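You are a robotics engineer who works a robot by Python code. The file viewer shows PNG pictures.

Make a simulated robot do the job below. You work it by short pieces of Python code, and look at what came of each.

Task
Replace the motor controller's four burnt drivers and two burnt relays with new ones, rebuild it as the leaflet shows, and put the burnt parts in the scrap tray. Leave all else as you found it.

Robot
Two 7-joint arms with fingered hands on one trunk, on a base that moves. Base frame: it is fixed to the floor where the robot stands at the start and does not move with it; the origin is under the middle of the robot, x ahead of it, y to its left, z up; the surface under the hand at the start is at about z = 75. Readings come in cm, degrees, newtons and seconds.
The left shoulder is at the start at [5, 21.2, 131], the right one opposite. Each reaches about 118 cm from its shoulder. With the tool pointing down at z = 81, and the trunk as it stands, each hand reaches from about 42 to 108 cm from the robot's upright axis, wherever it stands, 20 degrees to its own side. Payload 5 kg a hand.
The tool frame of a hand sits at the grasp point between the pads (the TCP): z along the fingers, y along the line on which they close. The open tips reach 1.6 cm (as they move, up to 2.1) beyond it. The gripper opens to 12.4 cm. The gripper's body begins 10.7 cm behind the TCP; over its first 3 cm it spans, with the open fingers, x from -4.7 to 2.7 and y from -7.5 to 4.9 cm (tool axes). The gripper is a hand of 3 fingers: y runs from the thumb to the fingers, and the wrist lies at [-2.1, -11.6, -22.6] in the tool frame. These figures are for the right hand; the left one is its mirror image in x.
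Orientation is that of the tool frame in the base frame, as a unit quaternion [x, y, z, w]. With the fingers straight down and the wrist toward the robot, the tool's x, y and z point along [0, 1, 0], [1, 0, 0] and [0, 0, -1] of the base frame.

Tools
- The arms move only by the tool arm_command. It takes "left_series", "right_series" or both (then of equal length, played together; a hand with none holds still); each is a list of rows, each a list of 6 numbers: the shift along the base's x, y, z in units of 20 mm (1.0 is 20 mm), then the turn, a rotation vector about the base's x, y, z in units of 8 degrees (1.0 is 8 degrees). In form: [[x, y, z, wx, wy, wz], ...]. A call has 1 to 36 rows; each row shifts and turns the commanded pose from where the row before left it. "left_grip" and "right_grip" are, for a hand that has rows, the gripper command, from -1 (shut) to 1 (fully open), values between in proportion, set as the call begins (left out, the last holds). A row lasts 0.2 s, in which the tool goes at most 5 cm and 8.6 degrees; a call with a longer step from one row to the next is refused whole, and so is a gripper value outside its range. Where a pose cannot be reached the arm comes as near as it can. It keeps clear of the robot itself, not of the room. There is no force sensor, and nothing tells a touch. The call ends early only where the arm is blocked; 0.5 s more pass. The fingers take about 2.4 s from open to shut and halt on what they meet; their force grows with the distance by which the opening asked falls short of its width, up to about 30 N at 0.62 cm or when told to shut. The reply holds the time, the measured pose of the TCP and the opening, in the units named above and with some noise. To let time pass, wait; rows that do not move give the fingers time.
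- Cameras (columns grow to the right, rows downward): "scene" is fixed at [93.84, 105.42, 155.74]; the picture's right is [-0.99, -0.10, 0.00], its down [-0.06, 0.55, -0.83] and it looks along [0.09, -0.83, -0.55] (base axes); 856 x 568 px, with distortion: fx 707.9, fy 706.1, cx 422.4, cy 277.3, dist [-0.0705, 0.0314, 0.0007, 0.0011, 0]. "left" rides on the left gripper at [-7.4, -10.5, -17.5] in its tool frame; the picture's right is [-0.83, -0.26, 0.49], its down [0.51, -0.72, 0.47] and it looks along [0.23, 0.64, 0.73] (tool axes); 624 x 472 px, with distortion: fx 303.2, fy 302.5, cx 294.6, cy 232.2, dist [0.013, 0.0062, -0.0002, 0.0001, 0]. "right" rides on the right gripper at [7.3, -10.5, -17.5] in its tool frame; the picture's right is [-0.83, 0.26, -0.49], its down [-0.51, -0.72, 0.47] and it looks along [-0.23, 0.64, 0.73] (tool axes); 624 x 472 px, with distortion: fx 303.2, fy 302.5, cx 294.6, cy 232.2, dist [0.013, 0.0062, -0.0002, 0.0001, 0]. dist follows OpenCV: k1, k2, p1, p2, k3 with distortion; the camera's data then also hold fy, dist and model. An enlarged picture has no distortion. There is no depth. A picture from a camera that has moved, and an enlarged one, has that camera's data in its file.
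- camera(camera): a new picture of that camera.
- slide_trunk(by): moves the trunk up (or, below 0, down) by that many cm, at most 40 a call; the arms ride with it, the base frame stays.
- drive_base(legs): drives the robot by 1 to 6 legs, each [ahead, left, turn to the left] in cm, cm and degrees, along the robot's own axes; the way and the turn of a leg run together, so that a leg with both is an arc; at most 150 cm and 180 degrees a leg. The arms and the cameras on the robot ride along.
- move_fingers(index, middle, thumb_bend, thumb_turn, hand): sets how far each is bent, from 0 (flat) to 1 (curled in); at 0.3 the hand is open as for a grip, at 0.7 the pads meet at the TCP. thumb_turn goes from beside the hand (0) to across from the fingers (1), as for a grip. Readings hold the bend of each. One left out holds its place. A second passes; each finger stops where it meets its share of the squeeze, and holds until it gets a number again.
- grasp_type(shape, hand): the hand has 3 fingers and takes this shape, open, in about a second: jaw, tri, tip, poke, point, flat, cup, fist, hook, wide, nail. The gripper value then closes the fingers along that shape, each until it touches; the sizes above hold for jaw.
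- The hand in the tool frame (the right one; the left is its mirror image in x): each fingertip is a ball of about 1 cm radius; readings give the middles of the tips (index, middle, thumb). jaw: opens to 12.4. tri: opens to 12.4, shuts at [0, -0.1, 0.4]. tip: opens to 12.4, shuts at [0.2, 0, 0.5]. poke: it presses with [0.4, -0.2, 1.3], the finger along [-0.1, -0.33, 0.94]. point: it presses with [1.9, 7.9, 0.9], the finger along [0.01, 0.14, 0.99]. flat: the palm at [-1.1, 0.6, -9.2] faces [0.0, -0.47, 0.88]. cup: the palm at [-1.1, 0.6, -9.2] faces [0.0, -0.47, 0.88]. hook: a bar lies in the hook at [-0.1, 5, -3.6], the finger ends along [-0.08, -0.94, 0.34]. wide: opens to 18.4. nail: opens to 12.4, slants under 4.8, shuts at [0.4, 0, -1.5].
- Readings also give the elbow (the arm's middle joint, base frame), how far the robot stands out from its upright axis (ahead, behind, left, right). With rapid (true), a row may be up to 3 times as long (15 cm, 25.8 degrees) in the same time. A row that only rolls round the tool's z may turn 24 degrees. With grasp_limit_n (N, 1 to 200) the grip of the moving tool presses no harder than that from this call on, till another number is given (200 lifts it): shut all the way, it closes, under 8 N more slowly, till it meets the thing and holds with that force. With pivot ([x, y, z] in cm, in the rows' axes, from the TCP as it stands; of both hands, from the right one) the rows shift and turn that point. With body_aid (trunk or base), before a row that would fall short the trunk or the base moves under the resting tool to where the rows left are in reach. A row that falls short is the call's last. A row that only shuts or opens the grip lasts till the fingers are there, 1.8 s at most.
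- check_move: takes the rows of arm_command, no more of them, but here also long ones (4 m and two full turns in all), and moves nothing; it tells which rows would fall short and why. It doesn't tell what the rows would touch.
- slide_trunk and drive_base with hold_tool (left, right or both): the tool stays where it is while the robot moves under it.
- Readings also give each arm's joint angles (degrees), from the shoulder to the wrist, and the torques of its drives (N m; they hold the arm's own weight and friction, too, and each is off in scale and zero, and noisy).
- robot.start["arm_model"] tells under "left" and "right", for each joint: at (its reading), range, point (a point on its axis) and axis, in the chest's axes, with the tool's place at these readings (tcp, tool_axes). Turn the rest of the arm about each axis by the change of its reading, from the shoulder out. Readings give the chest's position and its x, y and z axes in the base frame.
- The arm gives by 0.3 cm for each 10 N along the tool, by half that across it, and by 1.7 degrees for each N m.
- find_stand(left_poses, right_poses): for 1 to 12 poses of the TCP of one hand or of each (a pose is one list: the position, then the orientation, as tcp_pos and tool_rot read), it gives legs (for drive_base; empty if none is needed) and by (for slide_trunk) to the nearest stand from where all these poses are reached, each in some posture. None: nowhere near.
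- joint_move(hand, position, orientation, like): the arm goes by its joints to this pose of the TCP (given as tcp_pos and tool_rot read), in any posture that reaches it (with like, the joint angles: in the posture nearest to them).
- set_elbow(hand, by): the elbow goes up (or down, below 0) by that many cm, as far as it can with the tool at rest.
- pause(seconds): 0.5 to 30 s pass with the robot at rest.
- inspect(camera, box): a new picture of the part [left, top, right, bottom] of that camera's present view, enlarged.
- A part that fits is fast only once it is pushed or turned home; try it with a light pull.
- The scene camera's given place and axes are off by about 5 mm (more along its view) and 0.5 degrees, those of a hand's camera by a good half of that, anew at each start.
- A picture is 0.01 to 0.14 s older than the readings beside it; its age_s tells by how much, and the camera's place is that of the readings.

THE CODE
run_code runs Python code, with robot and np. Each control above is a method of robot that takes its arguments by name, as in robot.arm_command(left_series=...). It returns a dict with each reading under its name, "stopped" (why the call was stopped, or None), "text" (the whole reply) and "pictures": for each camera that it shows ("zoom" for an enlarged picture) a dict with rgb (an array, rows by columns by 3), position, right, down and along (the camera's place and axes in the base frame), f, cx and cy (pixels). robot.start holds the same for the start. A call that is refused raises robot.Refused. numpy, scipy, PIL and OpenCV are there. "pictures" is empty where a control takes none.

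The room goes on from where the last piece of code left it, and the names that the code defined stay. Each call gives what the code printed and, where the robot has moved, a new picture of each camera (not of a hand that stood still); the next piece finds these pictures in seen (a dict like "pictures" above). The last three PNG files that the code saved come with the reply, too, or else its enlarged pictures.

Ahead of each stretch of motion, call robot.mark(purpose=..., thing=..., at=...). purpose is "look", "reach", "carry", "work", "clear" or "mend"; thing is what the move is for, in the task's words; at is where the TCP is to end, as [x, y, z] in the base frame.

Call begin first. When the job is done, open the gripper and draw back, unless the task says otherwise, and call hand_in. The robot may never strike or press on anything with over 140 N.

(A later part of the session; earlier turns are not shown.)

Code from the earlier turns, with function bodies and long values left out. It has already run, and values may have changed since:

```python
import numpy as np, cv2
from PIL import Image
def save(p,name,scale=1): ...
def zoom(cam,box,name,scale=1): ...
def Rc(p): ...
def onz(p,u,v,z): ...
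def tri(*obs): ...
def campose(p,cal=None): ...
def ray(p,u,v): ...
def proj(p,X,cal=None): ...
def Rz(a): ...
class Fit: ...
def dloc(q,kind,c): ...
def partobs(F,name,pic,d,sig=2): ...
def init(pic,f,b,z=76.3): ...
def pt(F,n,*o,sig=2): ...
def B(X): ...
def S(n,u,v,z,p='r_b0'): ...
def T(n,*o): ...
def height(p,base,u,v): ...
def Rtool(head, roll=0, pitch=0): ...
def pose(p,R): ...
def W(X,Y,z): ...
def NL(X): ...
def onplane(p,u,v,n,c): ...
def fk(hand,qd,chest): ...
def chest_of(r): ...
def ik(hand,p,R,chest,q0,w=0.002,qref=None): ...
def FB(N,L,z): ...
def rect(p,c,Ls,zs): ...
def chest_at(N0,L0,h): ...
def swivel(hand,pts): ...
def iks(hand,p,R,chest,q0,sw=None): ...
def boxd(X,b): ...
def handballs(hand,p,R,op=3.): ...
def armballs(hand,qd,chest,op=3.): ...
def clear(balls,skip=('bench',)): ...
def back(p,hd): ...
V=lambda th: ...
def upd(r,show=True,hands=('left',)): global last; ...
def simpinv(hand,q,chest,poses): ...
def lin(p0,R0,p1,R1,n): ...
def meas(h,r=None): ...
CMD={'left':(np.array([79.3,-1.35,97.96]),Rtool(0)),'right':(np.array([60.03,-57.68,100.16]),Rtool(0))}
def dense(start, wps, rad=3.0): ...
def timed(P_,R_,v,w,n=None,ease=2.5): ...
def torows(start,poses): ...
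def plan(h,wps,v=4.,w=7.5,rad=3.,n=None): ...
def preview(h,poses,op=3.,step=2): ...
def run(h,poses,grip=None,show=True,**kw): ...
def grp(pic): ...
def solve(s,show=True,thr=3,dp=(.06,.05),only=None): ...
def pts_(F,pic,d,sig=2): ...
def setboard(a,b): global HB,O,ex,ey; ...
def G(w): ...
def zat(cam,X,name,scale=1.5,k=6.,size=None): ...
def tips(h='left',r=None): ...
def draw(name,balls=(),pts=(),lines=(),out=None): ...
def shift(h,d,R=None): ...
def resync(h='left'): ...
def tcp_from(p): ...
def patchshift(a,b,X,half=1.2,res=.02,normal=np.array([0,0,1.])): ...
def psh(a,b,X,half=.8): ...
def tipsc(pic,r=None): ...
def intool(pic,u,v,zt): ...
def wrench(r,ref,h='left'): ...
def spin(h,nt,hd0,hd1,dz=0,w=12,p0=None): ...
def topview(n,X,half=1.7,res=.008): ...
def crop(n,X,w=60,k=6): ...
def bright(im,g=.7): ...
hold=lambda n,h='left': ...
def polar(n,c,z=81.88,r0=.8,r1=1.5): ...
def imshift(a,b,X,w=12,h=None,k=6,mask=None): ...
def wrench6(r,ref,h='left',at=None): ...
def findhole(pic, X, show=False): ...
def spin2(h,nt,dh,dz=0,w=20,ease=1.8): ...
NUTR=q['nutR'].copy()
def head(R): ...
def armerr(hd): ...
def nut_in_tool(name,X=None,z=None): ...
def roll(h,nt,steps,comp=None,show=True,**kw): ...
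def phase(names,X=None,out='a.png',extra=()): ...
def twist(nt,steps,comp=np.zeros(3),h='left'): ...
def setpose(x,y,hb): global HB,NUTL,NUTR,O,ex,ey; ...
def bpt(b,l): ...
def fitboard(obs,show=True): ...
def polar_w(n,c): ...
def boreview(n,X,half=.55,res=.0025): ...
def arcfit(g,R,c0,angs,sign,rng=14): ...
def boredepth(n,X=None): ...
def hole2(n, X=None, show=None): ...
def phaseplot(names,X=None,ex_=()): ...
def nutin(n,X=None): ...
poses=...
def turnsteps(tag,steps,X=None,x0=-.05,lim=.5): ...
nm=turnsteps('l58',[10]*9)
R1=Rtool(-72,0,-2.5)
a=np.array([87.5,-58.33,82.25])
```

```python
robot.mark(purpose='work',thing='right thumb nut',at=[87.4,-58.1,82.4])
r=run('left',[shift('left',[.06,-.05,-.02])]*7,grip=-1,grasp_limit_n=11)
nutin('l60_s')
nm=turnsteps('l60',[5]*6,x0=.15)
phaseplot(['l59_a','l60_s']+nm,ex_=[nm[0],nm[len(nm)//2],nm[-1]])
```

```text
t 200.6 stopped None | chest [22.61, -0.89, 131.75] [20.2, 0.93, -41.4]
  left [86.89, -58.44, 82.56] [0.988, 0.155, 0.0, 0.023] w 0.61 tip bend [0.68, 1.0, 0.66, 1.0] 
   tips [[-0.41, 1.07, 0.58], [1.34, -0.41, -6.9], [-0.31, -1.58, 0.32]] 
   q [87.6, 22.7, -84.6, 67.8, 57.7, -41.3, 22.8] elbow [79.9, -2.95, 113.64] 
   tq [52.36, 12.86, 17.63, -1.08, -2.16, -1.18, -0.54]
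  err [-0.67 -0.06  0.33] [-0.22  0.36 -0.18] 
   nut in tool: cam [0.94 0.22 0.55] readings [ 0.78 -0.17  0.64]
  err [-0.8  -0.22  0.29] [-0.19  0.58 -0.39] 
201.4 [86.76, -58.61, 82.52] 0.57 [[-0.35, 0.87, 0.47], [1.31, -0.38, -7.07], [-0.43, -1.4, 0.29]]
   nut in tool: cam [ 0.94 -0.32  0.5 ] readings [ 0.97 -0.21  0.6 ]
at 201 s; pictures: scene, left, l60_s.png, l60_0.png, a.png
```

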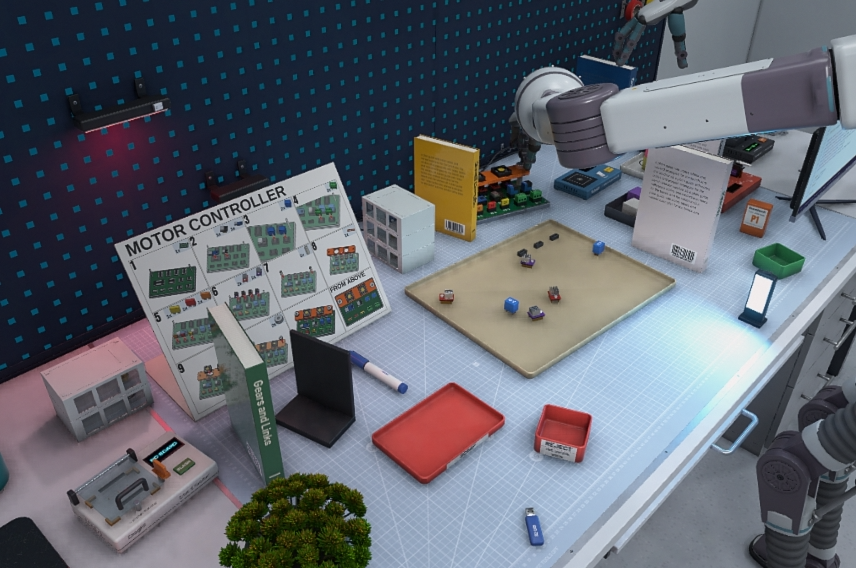

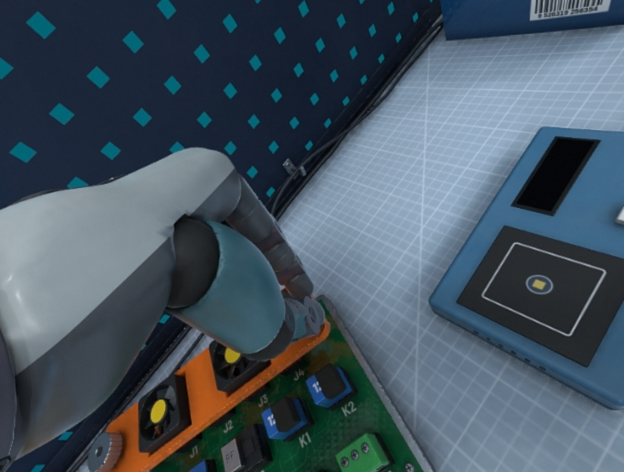

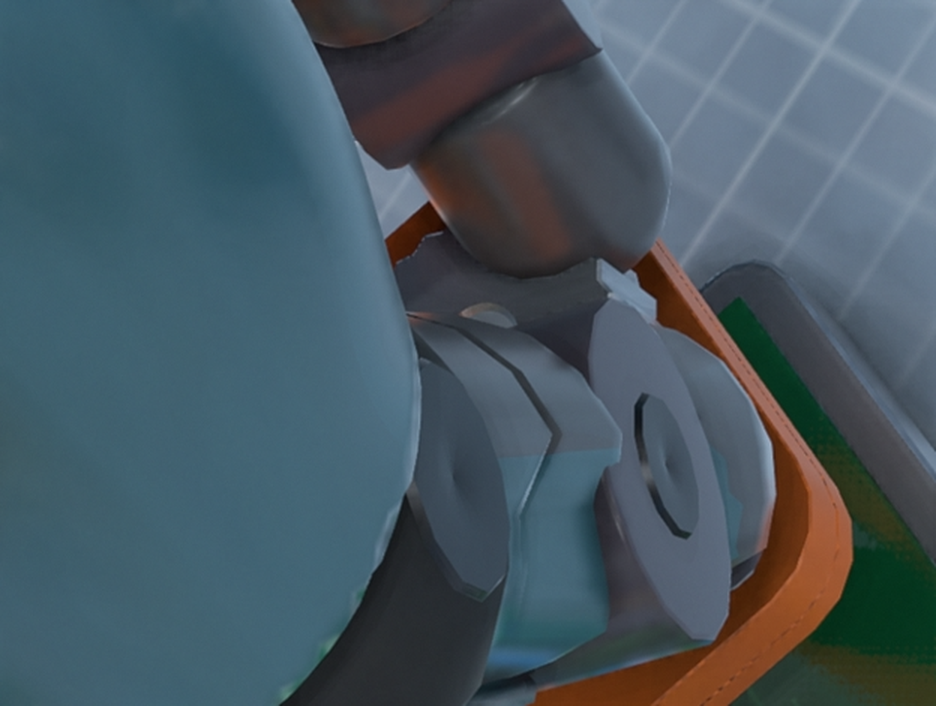

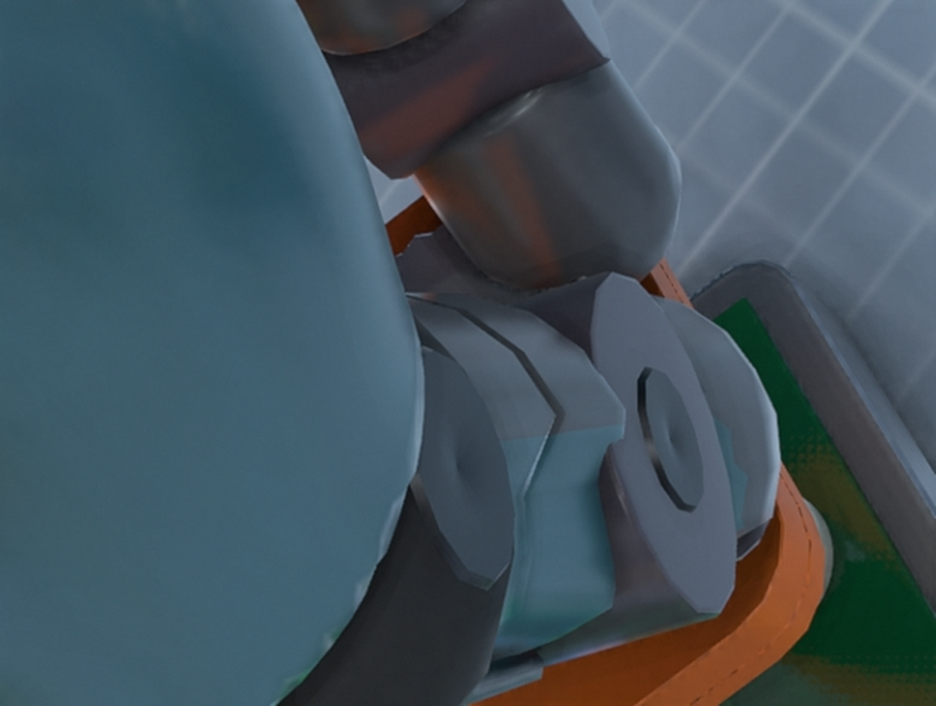

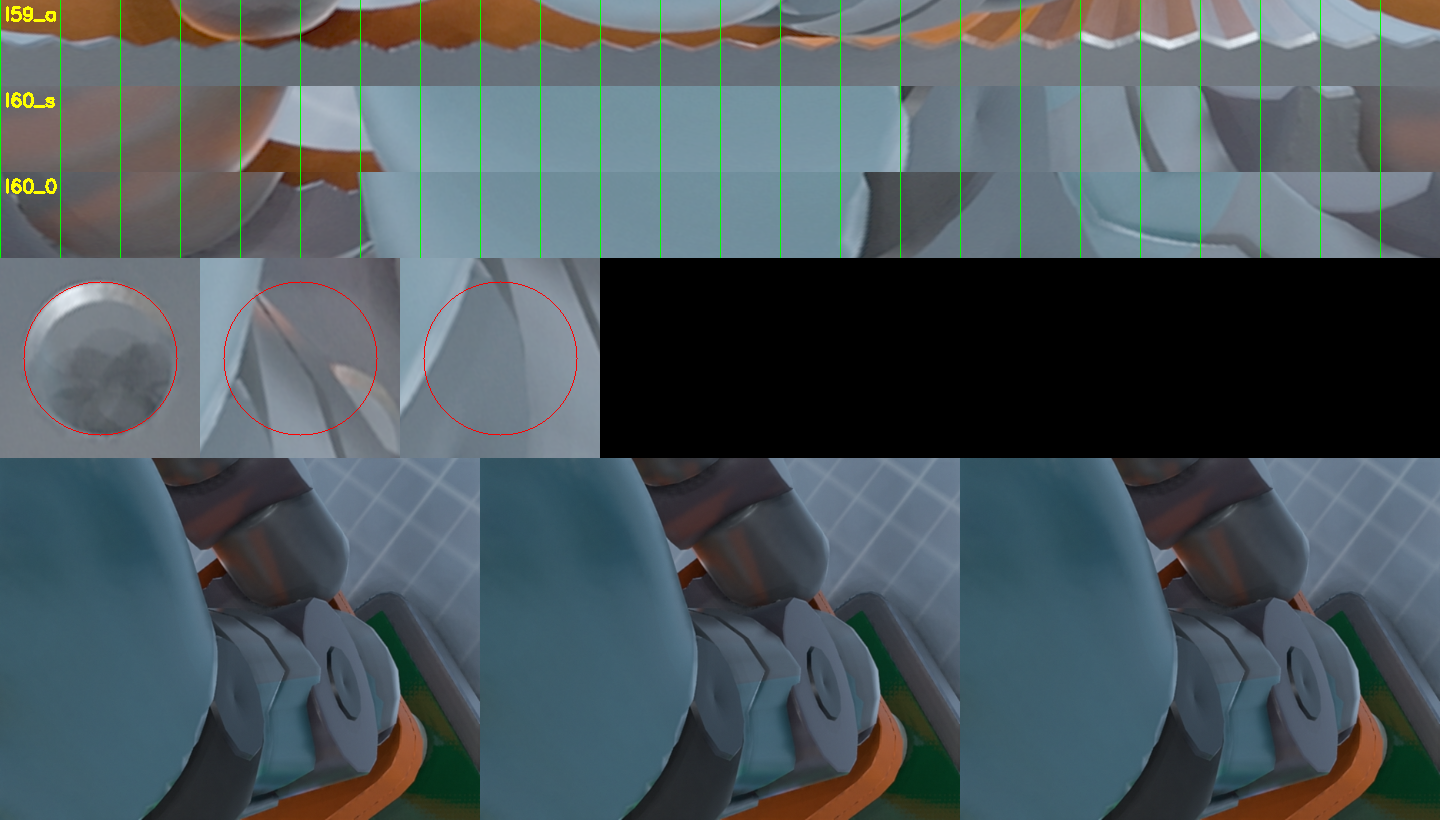

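```python
robot.mark(purpose='mend',thing='right thumb nut',at=[87.6,-58.1,82.6])
R1=Rtool(-105,0,-2); a=np.array([87.88,-58.35,82.42])
poses=hold(3)+plan('left',[(a+[0,0,.3],Rtool(-90,0,-2)),(a,R1)],v=.5,w=8.4,rad=.1)
r=run('left',poses,grip=G(3.0),grasp_limit_n=200); ref=last
nutin('l61_a'); phaseplot(['l59_a','l61_a']); Image.fromarray(boredepth('l61_a')).save('b.png')
```

```text
t 204.8 stopped None | chest [22.78, -1.0, 131.51] [20.2, 0.93, -41.4]
  left [87.87, -58.09, 82.56] [0.991, -0.131, -0.005, 0.02] w 3.0 tip bend [0.59, 0.93, 0.6, 1.0] 
   tips [[-0.2, 2.43, 0.57], [1.33, -0.4, -5.64], [-0.01, -2.68, 0.41]] 
   q [86.9, 18.6, -77.7, 52.4, 95.5, -48.1, -42.2] elbow [78.45, -5.92, 113.36] 
   tq [54.55, 1.77, 15.73, 6.34, 0.45, -0.22, -0.02]
  err [-0.01  0.26  0.14] [-0.27  0.35 -0.07] 
   nut in tool: cam [-0.19  0.16  0.65] readings [-0.28  0.03  0.66]
l61_a rise cm -0.01
at 205 s; pictures: scene, left, l61_a.png, a.png, b.png
```

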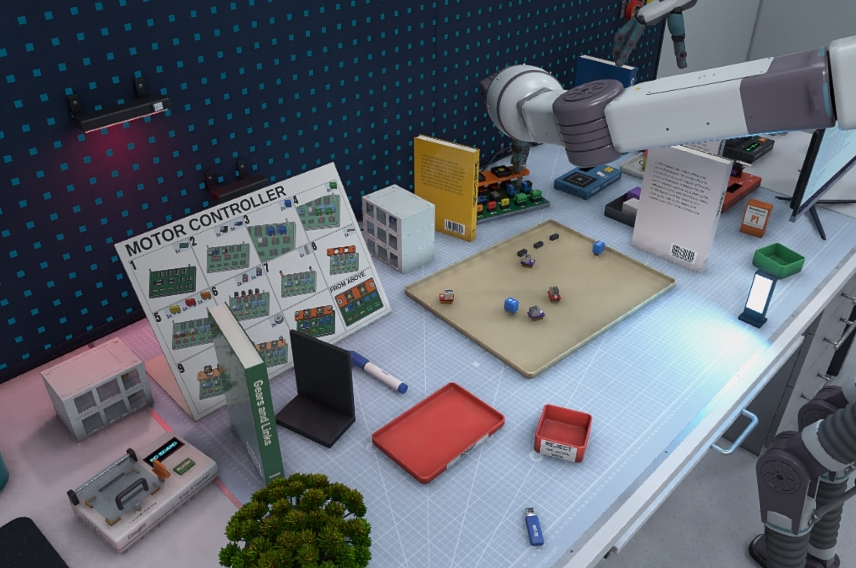

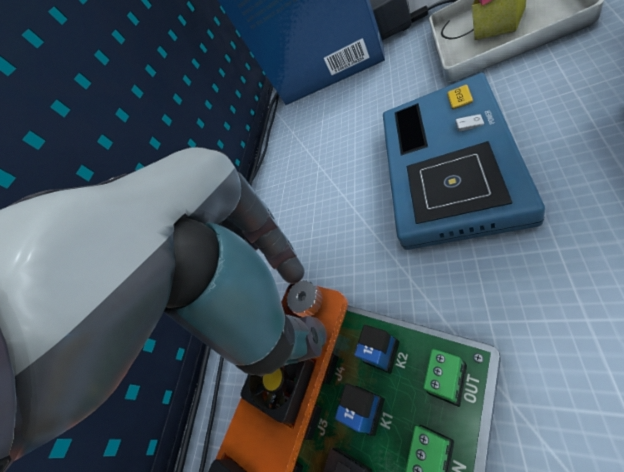

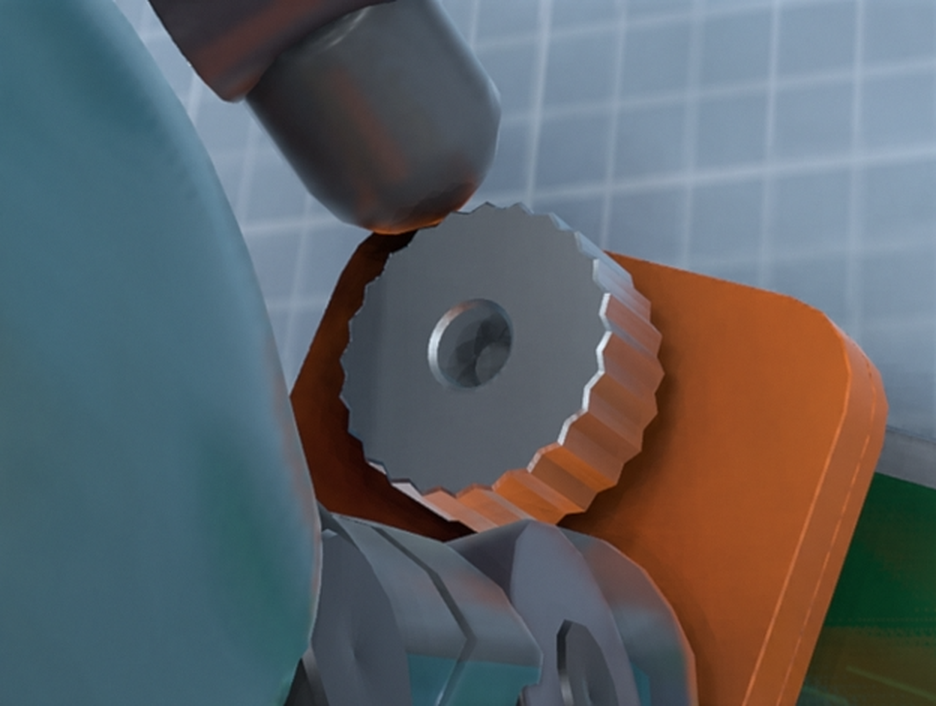

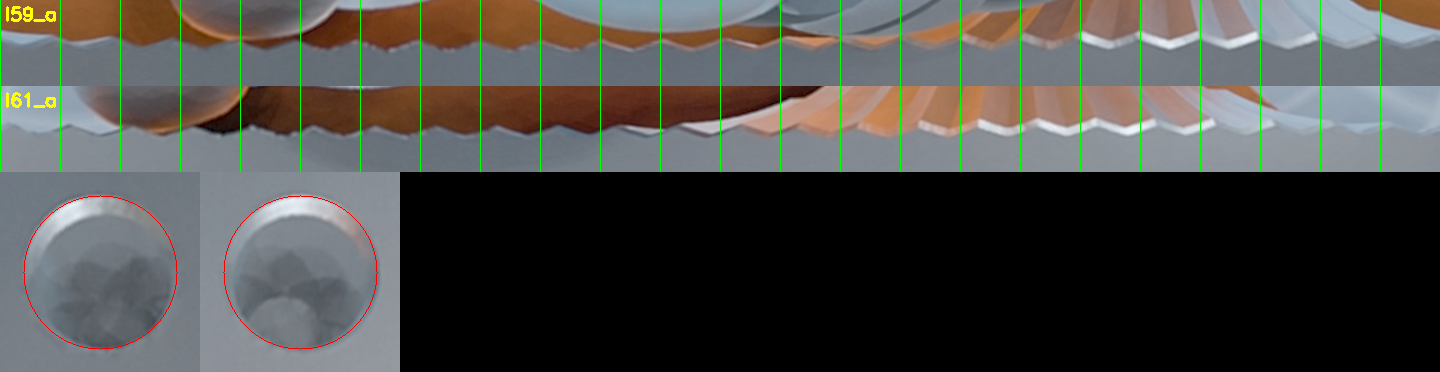

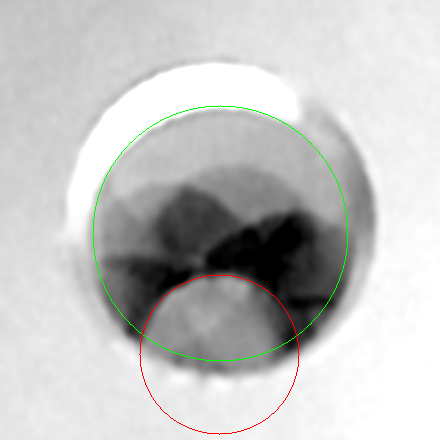

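```python
robot.mark(purpose='work',thing='right thumb nut',at=[87.65,-58.1,82.55])
r=run('left',[shift('left',[-.16,-.06,0])]*9,grip=-1,grasp_limit_n=6)
nutin('l62_s')
nm=turnsteps('l62',[10]*12,x0=-.07)
phaseplot(['l61_a','l62_s']+nm,ex_=[nm[0],nm[len(nm)//2],nm[-1]])
```

```text
t 206.8 stopped None | chest [22.77, -1.0, 131.51] [20.2, 0.93, -41.4]
  left [87.64, -58.21, 82.58] [0.991, -0.129, -0.004, 0.019] w 1.52 tip bend [0.65, 1.0, 0.64, 1.0] 
   tips [[-0.34, 1.6, 0.48], [1.32, -0.39, -6.94], [-0.02, -1.83, 0.26]] 
   q [86.9, 18.5, -77.8, 52.5, 95.3, -48.0, -41.8] elbow [78.39, -5.73, 113.44] 
   tq [53.65, 3.41, 15.68, 5.38, 0.45, -0.38, -0.06]
  err [-0.08  0.2   0.16] [-0.17  0.22  0.16] 
   nut in tool: cam [-0.02  0.05  0.65] readings [-0.09 -0.15  0.67]
  err [-0.21  0.23  0.16] [-0.16  0.38 -0.05] 
207.6 [87.51, -58.17, 82.58] 1.41 [[-0.34, 1.6, 0.48], [1.2, -0.31, -7.04], [-0.02, -1.64, 0.24]]
   nut in tool: cam [0.01 0.02 0.56] readings [ 0.07 -0.13  0.67]
  err [-0.33  0.3   0.12] [ 0.05  0.09 -0.19] 
208.4 [87.49, -58.09, 82.54] 1.49 [[-0.34, 1.6, 0.48], [1.2, -0.31, -7.04], [0.12, -1.84, 0.25]]
   nut in tool: cam [-0.07 -0.01  0.58] readings [ 0.1  -0.04  0.64]
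  err [-0.09  0.21  0.15] [-0.2   0.01  0.06] 
209.3 [87.73, -58.17, 82.57] 1.4 [[-0.26, 1.59, 0.47], [1.35, -0.24, -7.02], [0.12, -1.84, 0.25]]
   nut in tool: cam [-0.25 -0.05  0.58] readings [-0.11 -0.16  0.66]
  err [-0.08  0.21  0.07] [ 0.03 -0.14 -0.04] 
210.2 [87.63, -58.19, 82.49] 1.38 [[-0.25, 1.49, 0.46], [1.32, -0.36, -6.68], [-0.02, -1.88, 0.37]]
   nut in tool: cam [-0.01 -0.09  0.65] readings [ 0.01 -0.15  0.58]
  err [-0.08  0.2   0.05] [-0.19  0.09 -0.09] 
211.0 [87.62, -58.19, 82.47] 1.29 [[-0.35, 1.45, 0.47], [1.3, -0.23, -7.06], [0.18, -1.85, 0.3]]
   nut in tool: cam [ 0.   -0.11  0.6 ] readings [ 0.04 -0.14  0.56]
  err [-0.3   0.15  0.08] [-0.02  0.08  0.03] 
212.0 [87.39, -58.23, 82.5] 1.37 [[-0.36, 1.53, 0.55], [1.38, -0.33, -7.08], [-0.16, -1.8, 0.37]]
   nut in tool: cam [ 0.16 -0.    0.59] readings [0.25 0.   0.6 ]
  err [-0.18  0.09  0.12] [-0.37  0.33  0.02] 
212.9 [87.67, -58.11, 82.54] 1.31 [[-0.36, 1.53, 0.55], [1.38, -0.33, -7.08], [-0.12, -1.85, 0.37]]
   nut in tool: cam [-0.09 -0.1   0.6 ] readings [-0.01 -0.12  0.63]
  err [-0.09  0.14  0.14] [-0.49 -0.13 -0.42] 
213.8 [87.75, -58.06, 82.56] 1.2 [[-0.27, 1.57, 0.59], [1.3, -0.3, -6.97], [-0.01, -1.85, 0.44]]
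   nut in tool: cam [-0.15 -0.16  0.54] readings [-0.07 -0.17  0.65]
  err [-0.13  0.32  0.08] [ 0.22 -0.32  0.37] 
214.9 [87.7, -57.88, 82.5] 1.11 [[-0.35, 1.35, 0.5], [1.25, -0.29, -7.1], [0.22, -1.7, 0.3]]
   nut in tool: cam [-0.28 -0.14  0.58] readings [-0.21 -0.09  0.59]
  err [-0.16  0.36  0.09] [0.01 0.13 0.13] 
215.7 [87.61, -58.01, 82.51] 1.12 [[-0.35, 1.35, 0.5], [1.25, -0.29, -7.1], [0.44, -1.71, 0.35]]
   nut in tool: cam [-0.11 -0.17  0.6 ] readings [-0.06 -0.04  0.61]
  err [-0.24  0.22  0.07] [-0.08 -0.11 -0.22] 
216.6 [87.52, -58.15, 82.49] 1.05 [[-0.3, 1.61, 0.46], [1.25, -0.29, -7.1], [0.27, -1.9, 0.42]]
   nut in tool: cam [ 0.03 -0.14  0.48] readings [0.08 0.05 0.59]
  err [-0.03  0.08  0.1 ] [-0.03  0.12 -0.21] 
217.4 [87.71, -58.17, 82.52] 1.04 [[-0.34, 1.48, 0.6], [1.25, -0.29, -7.1], [0.03, -1.99, 0.38]]
   nut in tool: cam [0.19 0.02 0.72] readings [ 0.13 -0.12  0.61]
at 217 s; pictures: scene, left, l62_10.png, l62_11.png, a.png
```

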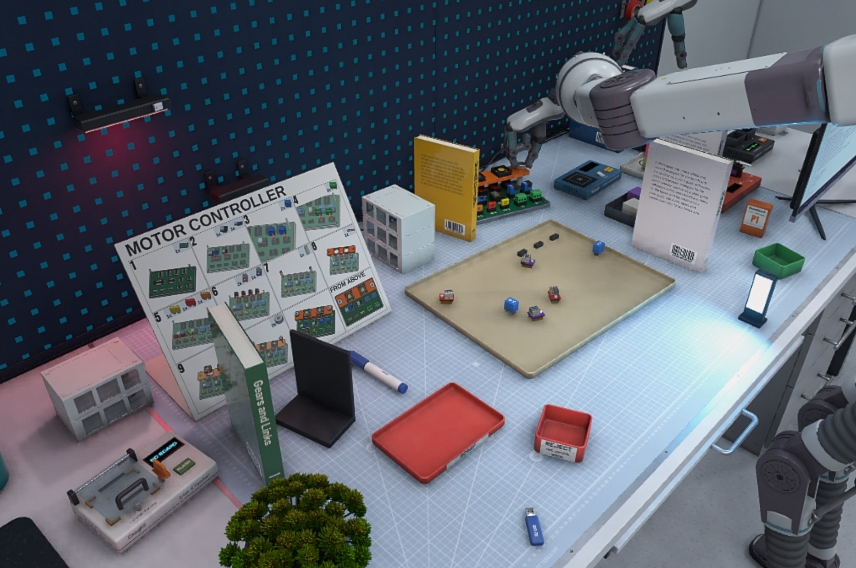

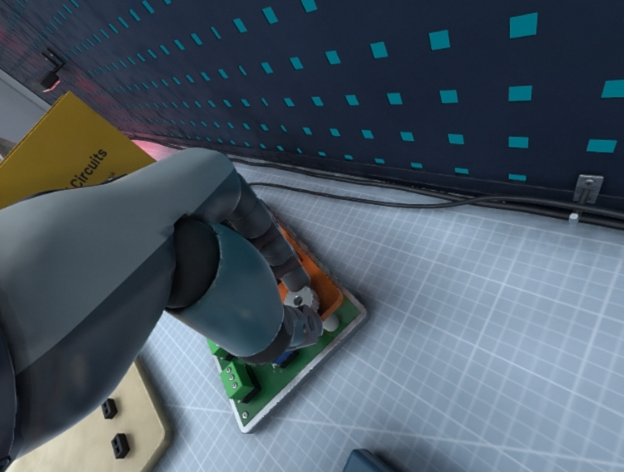

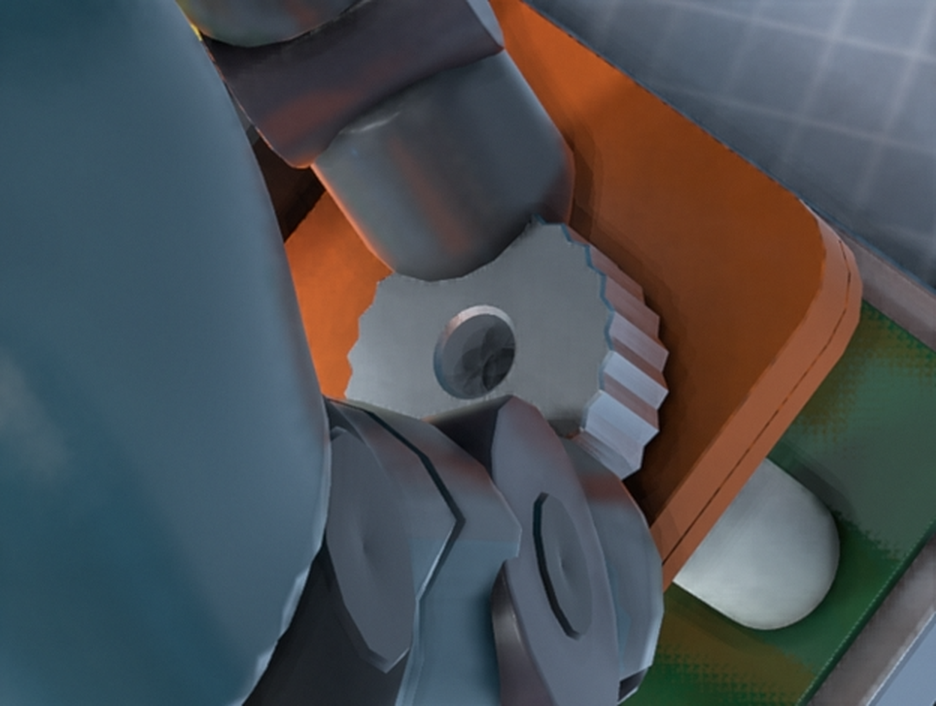

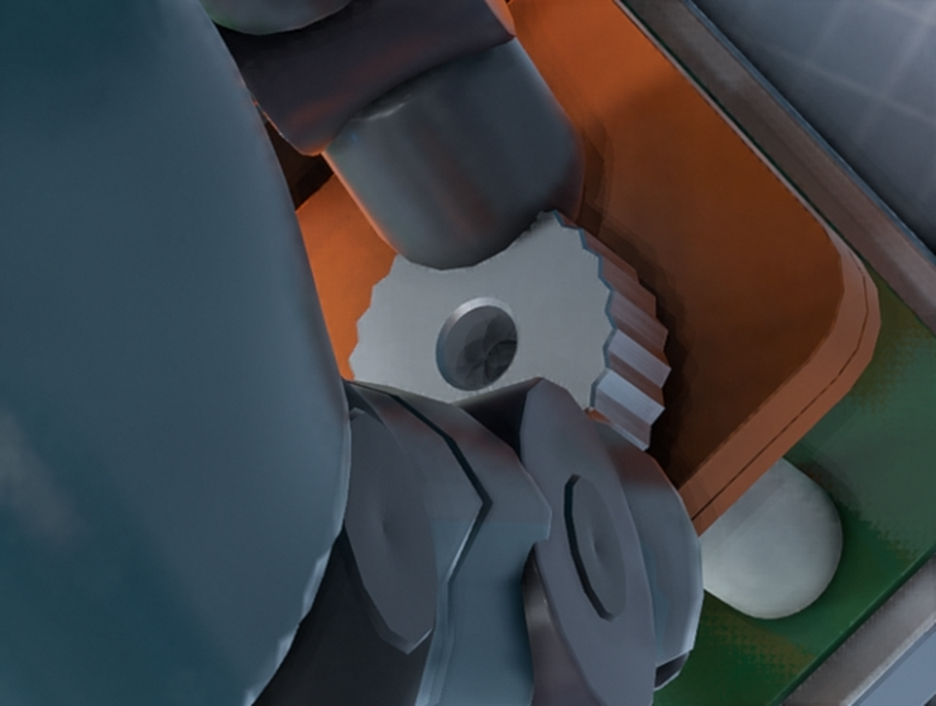

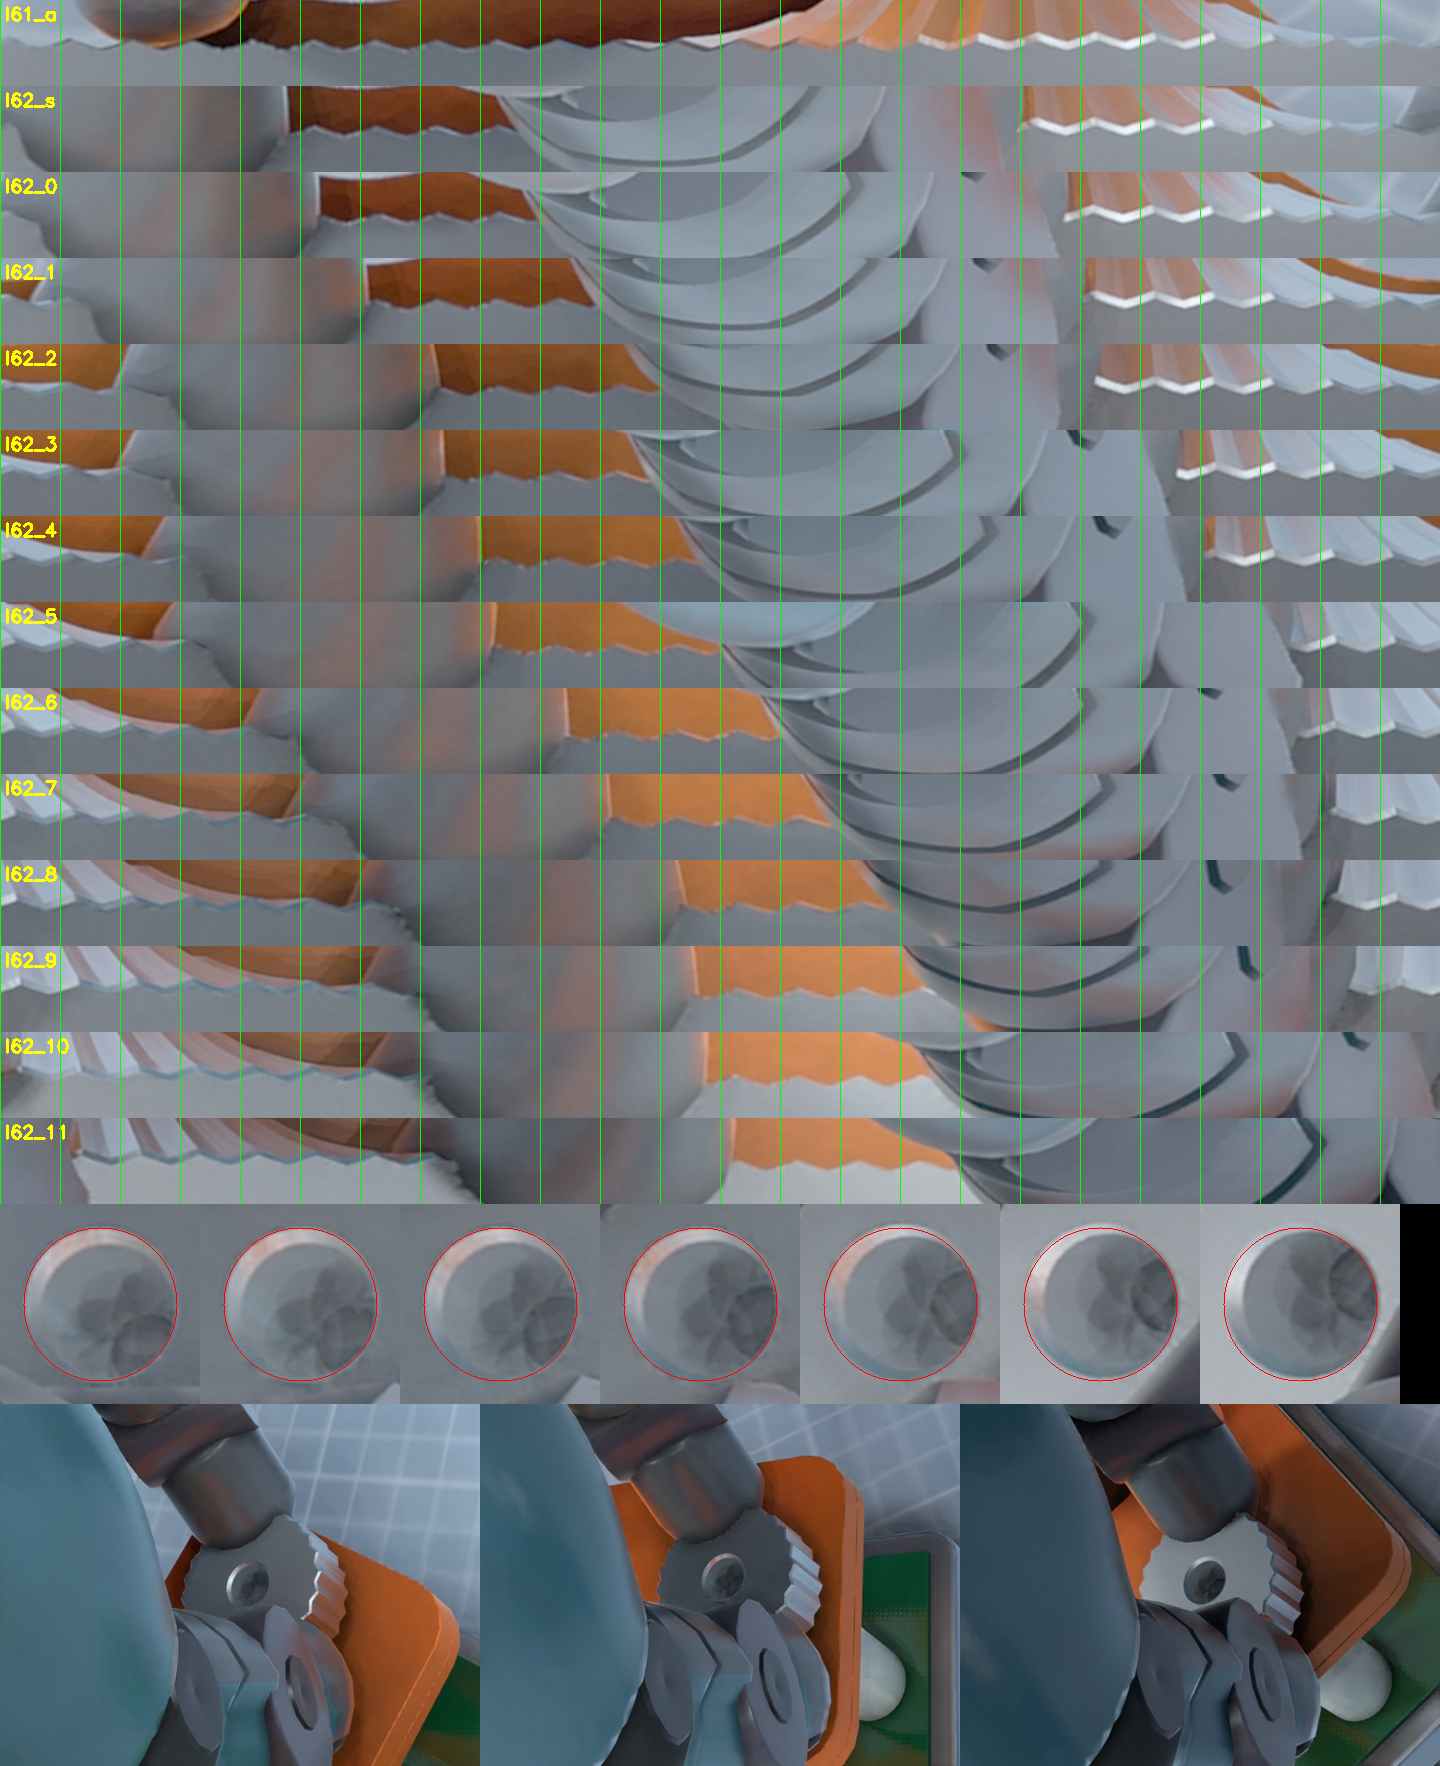

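```python
ERR=np.array([-.15,.21,.11])
def nutpose(X,hd,z=.5,x0=-.12,y0=-.1,pitch=-2):
    R=Rtool(hd,0,pitch); p=X-R@np.array([x0,y0,z])-ERR; return p,R
robot.mark(purpose='reach',thing='right thumb nut',at=[87.7,-58.15,82.45])
hs=np.linspace(15,-100,16)[1:]
poses=hold(2)+[nutpose(NUTR,h_,z=.53+.3*np.sin(np.pi*(i+1)/len(hs))) for i,h_ in enumerate(hs)]
r=run('left',poses,grip=G(2.9),grasp_limit_n=200); ref=last
nutin('l63_a'); phaseplot(['l61_a','l63_a'])
```

```text
t 222.5 stopped None | chest [22.72, -1.02, 131.45] [20.2, 0.93, -41.4]
  left [87.71, -58.27, 82.41] [0.996, -0.088, -0.002, 0.017] w 2.84 tip bend [0.59, 0.93, 0.6, 1.0] 
   tips [[-0.22, 2.39, 0.69], [1.22, -0.34, -5.79], [-0.01, -2.59, 0.31]] 
   q [88.3, 19.7, -81.2, 55.3, 93.1, -44.5, -33.5] elbow [79.24, -5.3, 113.83] 
   tq [53.62, 2.31, 16.66, 5.26, 0.38, 0.0, 0.05]
  err [-0.13  0.11  0.08] [ 0.05  0.05 -0.1 ] 
   nut in tool: cam [-0.16 -0.04  0.57] readings [-0.16 -0.19  0.5 ]
at 222 s; pictures: scene, left, l63_a.png, a.png
```

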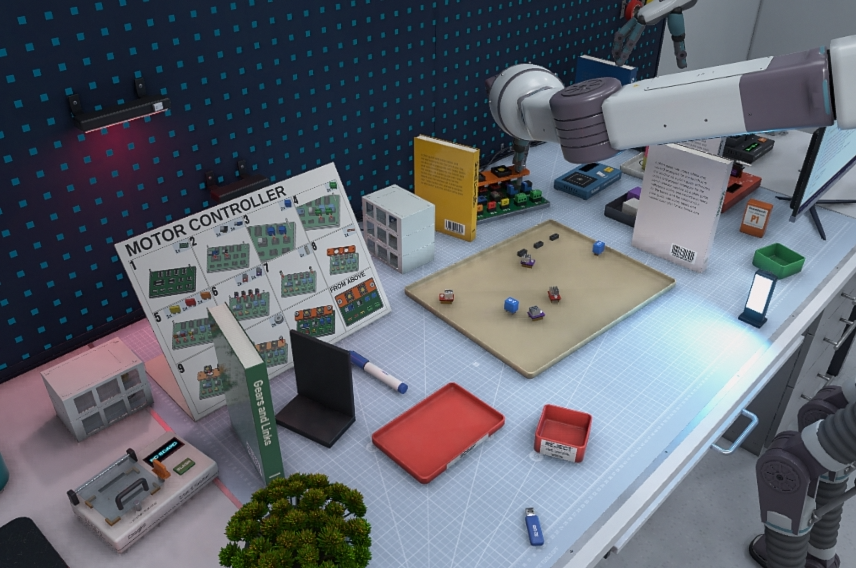

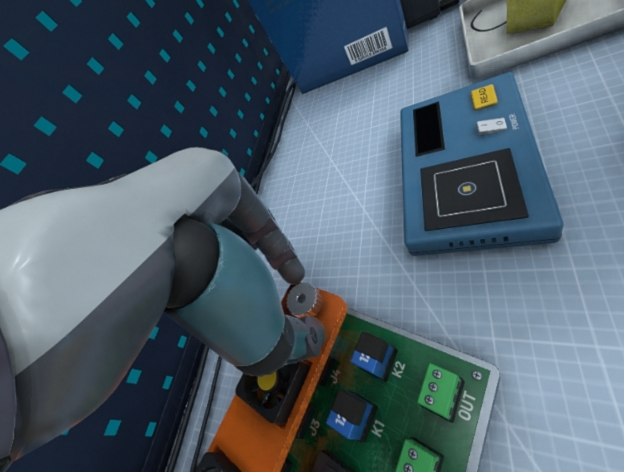

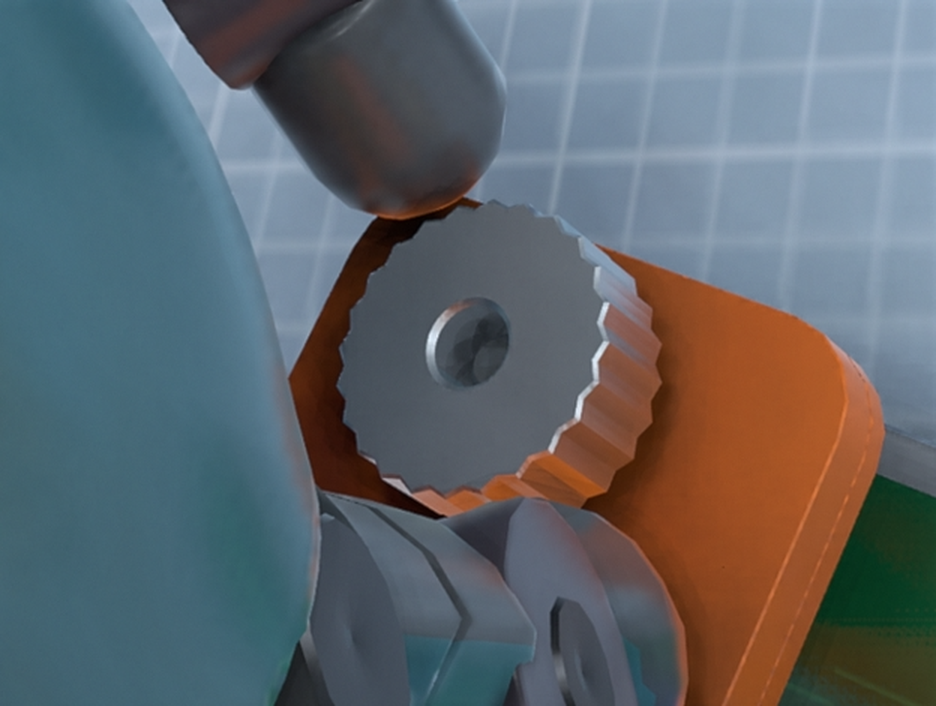

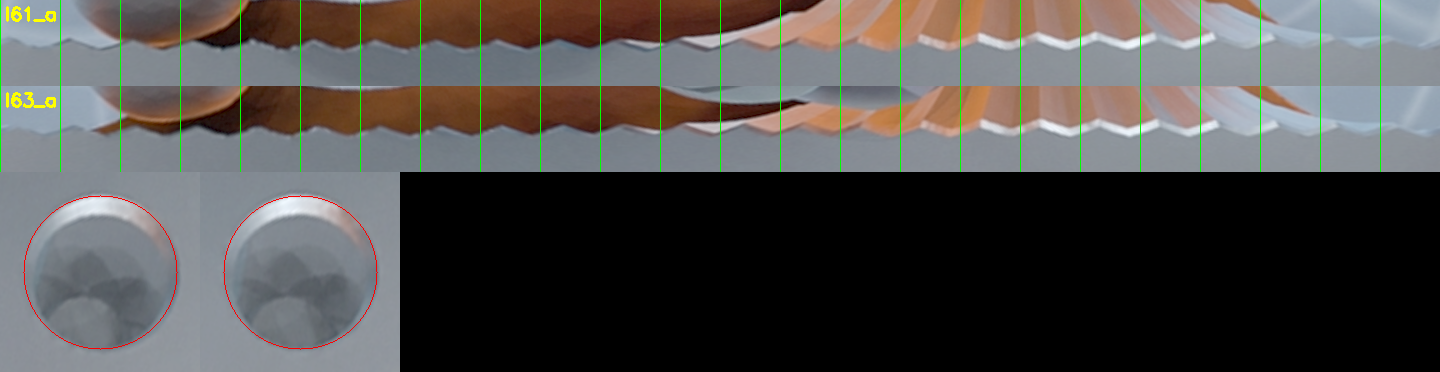

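```python
robot.mark(purpose='work',thing='right thumb nut',at=[87.7,-58.15,82.45])
r=run('left',[shift('left',[-.02,0,.05])]*7,grip=-1,grasp_limit_n=6,show=False); nutin('l64_r')
r=run('left',hold(2),grasp_limit_n=16); t,t2=nutin('l64_s')
nm=[]
if abs((t[0]+t2[0])/2+.12)<.3: nm=turnsteps('l64',[5,5,10,10],x0=-.12)
phaseplot(['l63_a','l64_r','l64_s']+nm,ex_=['l64_r','l64_s']+nm[-1:])
```

```text
err [-0.12  0.07  0.07] [-0.06  0.17 -0.1 ] 
   nut in tool: cam [-0.13 -0.06  0.61] readings [-0.16 -0.24  0.54]
t 225.5 stopped None | chest [22.88, -0.91, 131.5] [20.21, 0.93, -41.4]
  left [87.76, -58.26, 82.43] [0.996, -0.086, -0.003, 0.018] w 1.23 tip bend [0.66, 1.0, 0.64, 1.0] 
   tips [[-0.41, 1.4, 0.54], [1.23, -0.18, -7.03], [-0.11, -1.8, 0.32]] 
   q [88.3, 19.8, -81.2, 55.4, 93.0, -44.3, -33.3] elbow [79.06, -5.27, 114.15] 
   tq [51.93, 4.21, 15.39, 4.76, 0.16, -0.93, -0.03]
  err [-0.06  0.12  0.05] [-0.06  0.18  0.13] 
   nut in tool: cam [-0.22 -0.11  0.52] readings [-0.21 -0.18  0.52]
  err [-0.11  0.14  0.04] [-0.3  -0.08 -0.16] 
226.2 [87.71, -58.23, 82.42] 1.21 [[-0.36, 1.44, 0.61], [1.2, -0.25, -7.09], [0.02, -1.83, 0.32]]
   nut in tool: cam [-0.17 -0.12  0.5 ] readings [-0.14 -0.17  0.51]
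  err [-0.2   0.07  0.02] [-0.29  0.23 -0.12] 
226.8 [87.62, -58.29, 82.4] 1.21 [[-0.44, 1.39, 0.48], [1.2, -0.25, -7.09], [0.05, -1.83, 0.36]]
   nut in tool: cam [-0.07 -0.05  0.65] readings [-0.04 -0.24  0.49]
  err [-0.22  0.02  0.04] [-0.33  0.37 -0.37] 
227.6 [87.59, -58.32, 82.42] 1.17 [[-0.4, 1.18, 0.54], [1.2, -0.25, -7.09], [0.27, -1.72, 0.35]]
   nut in tool: cam [-0.06 -0.18  0.42] readings [ 0.04 -0.27  0.51]
  err [-0.32 -0.05  0.01] [-0.17  0.43 -0.78] 
228.3 [87.59, -58.35, 82.39] 1.14 [[-0.49, 1.35, 0.55], [1.2, -0.25, -7.09], [0.53, -1.73, 0.22]]
   nut in tool: cam [ 0.06 -0.11  0.58] readings [ 0.09 -0.29  0.48]
at 228 s; pictures: scene, left, l64_2.png, l64_3.png, a.png
```

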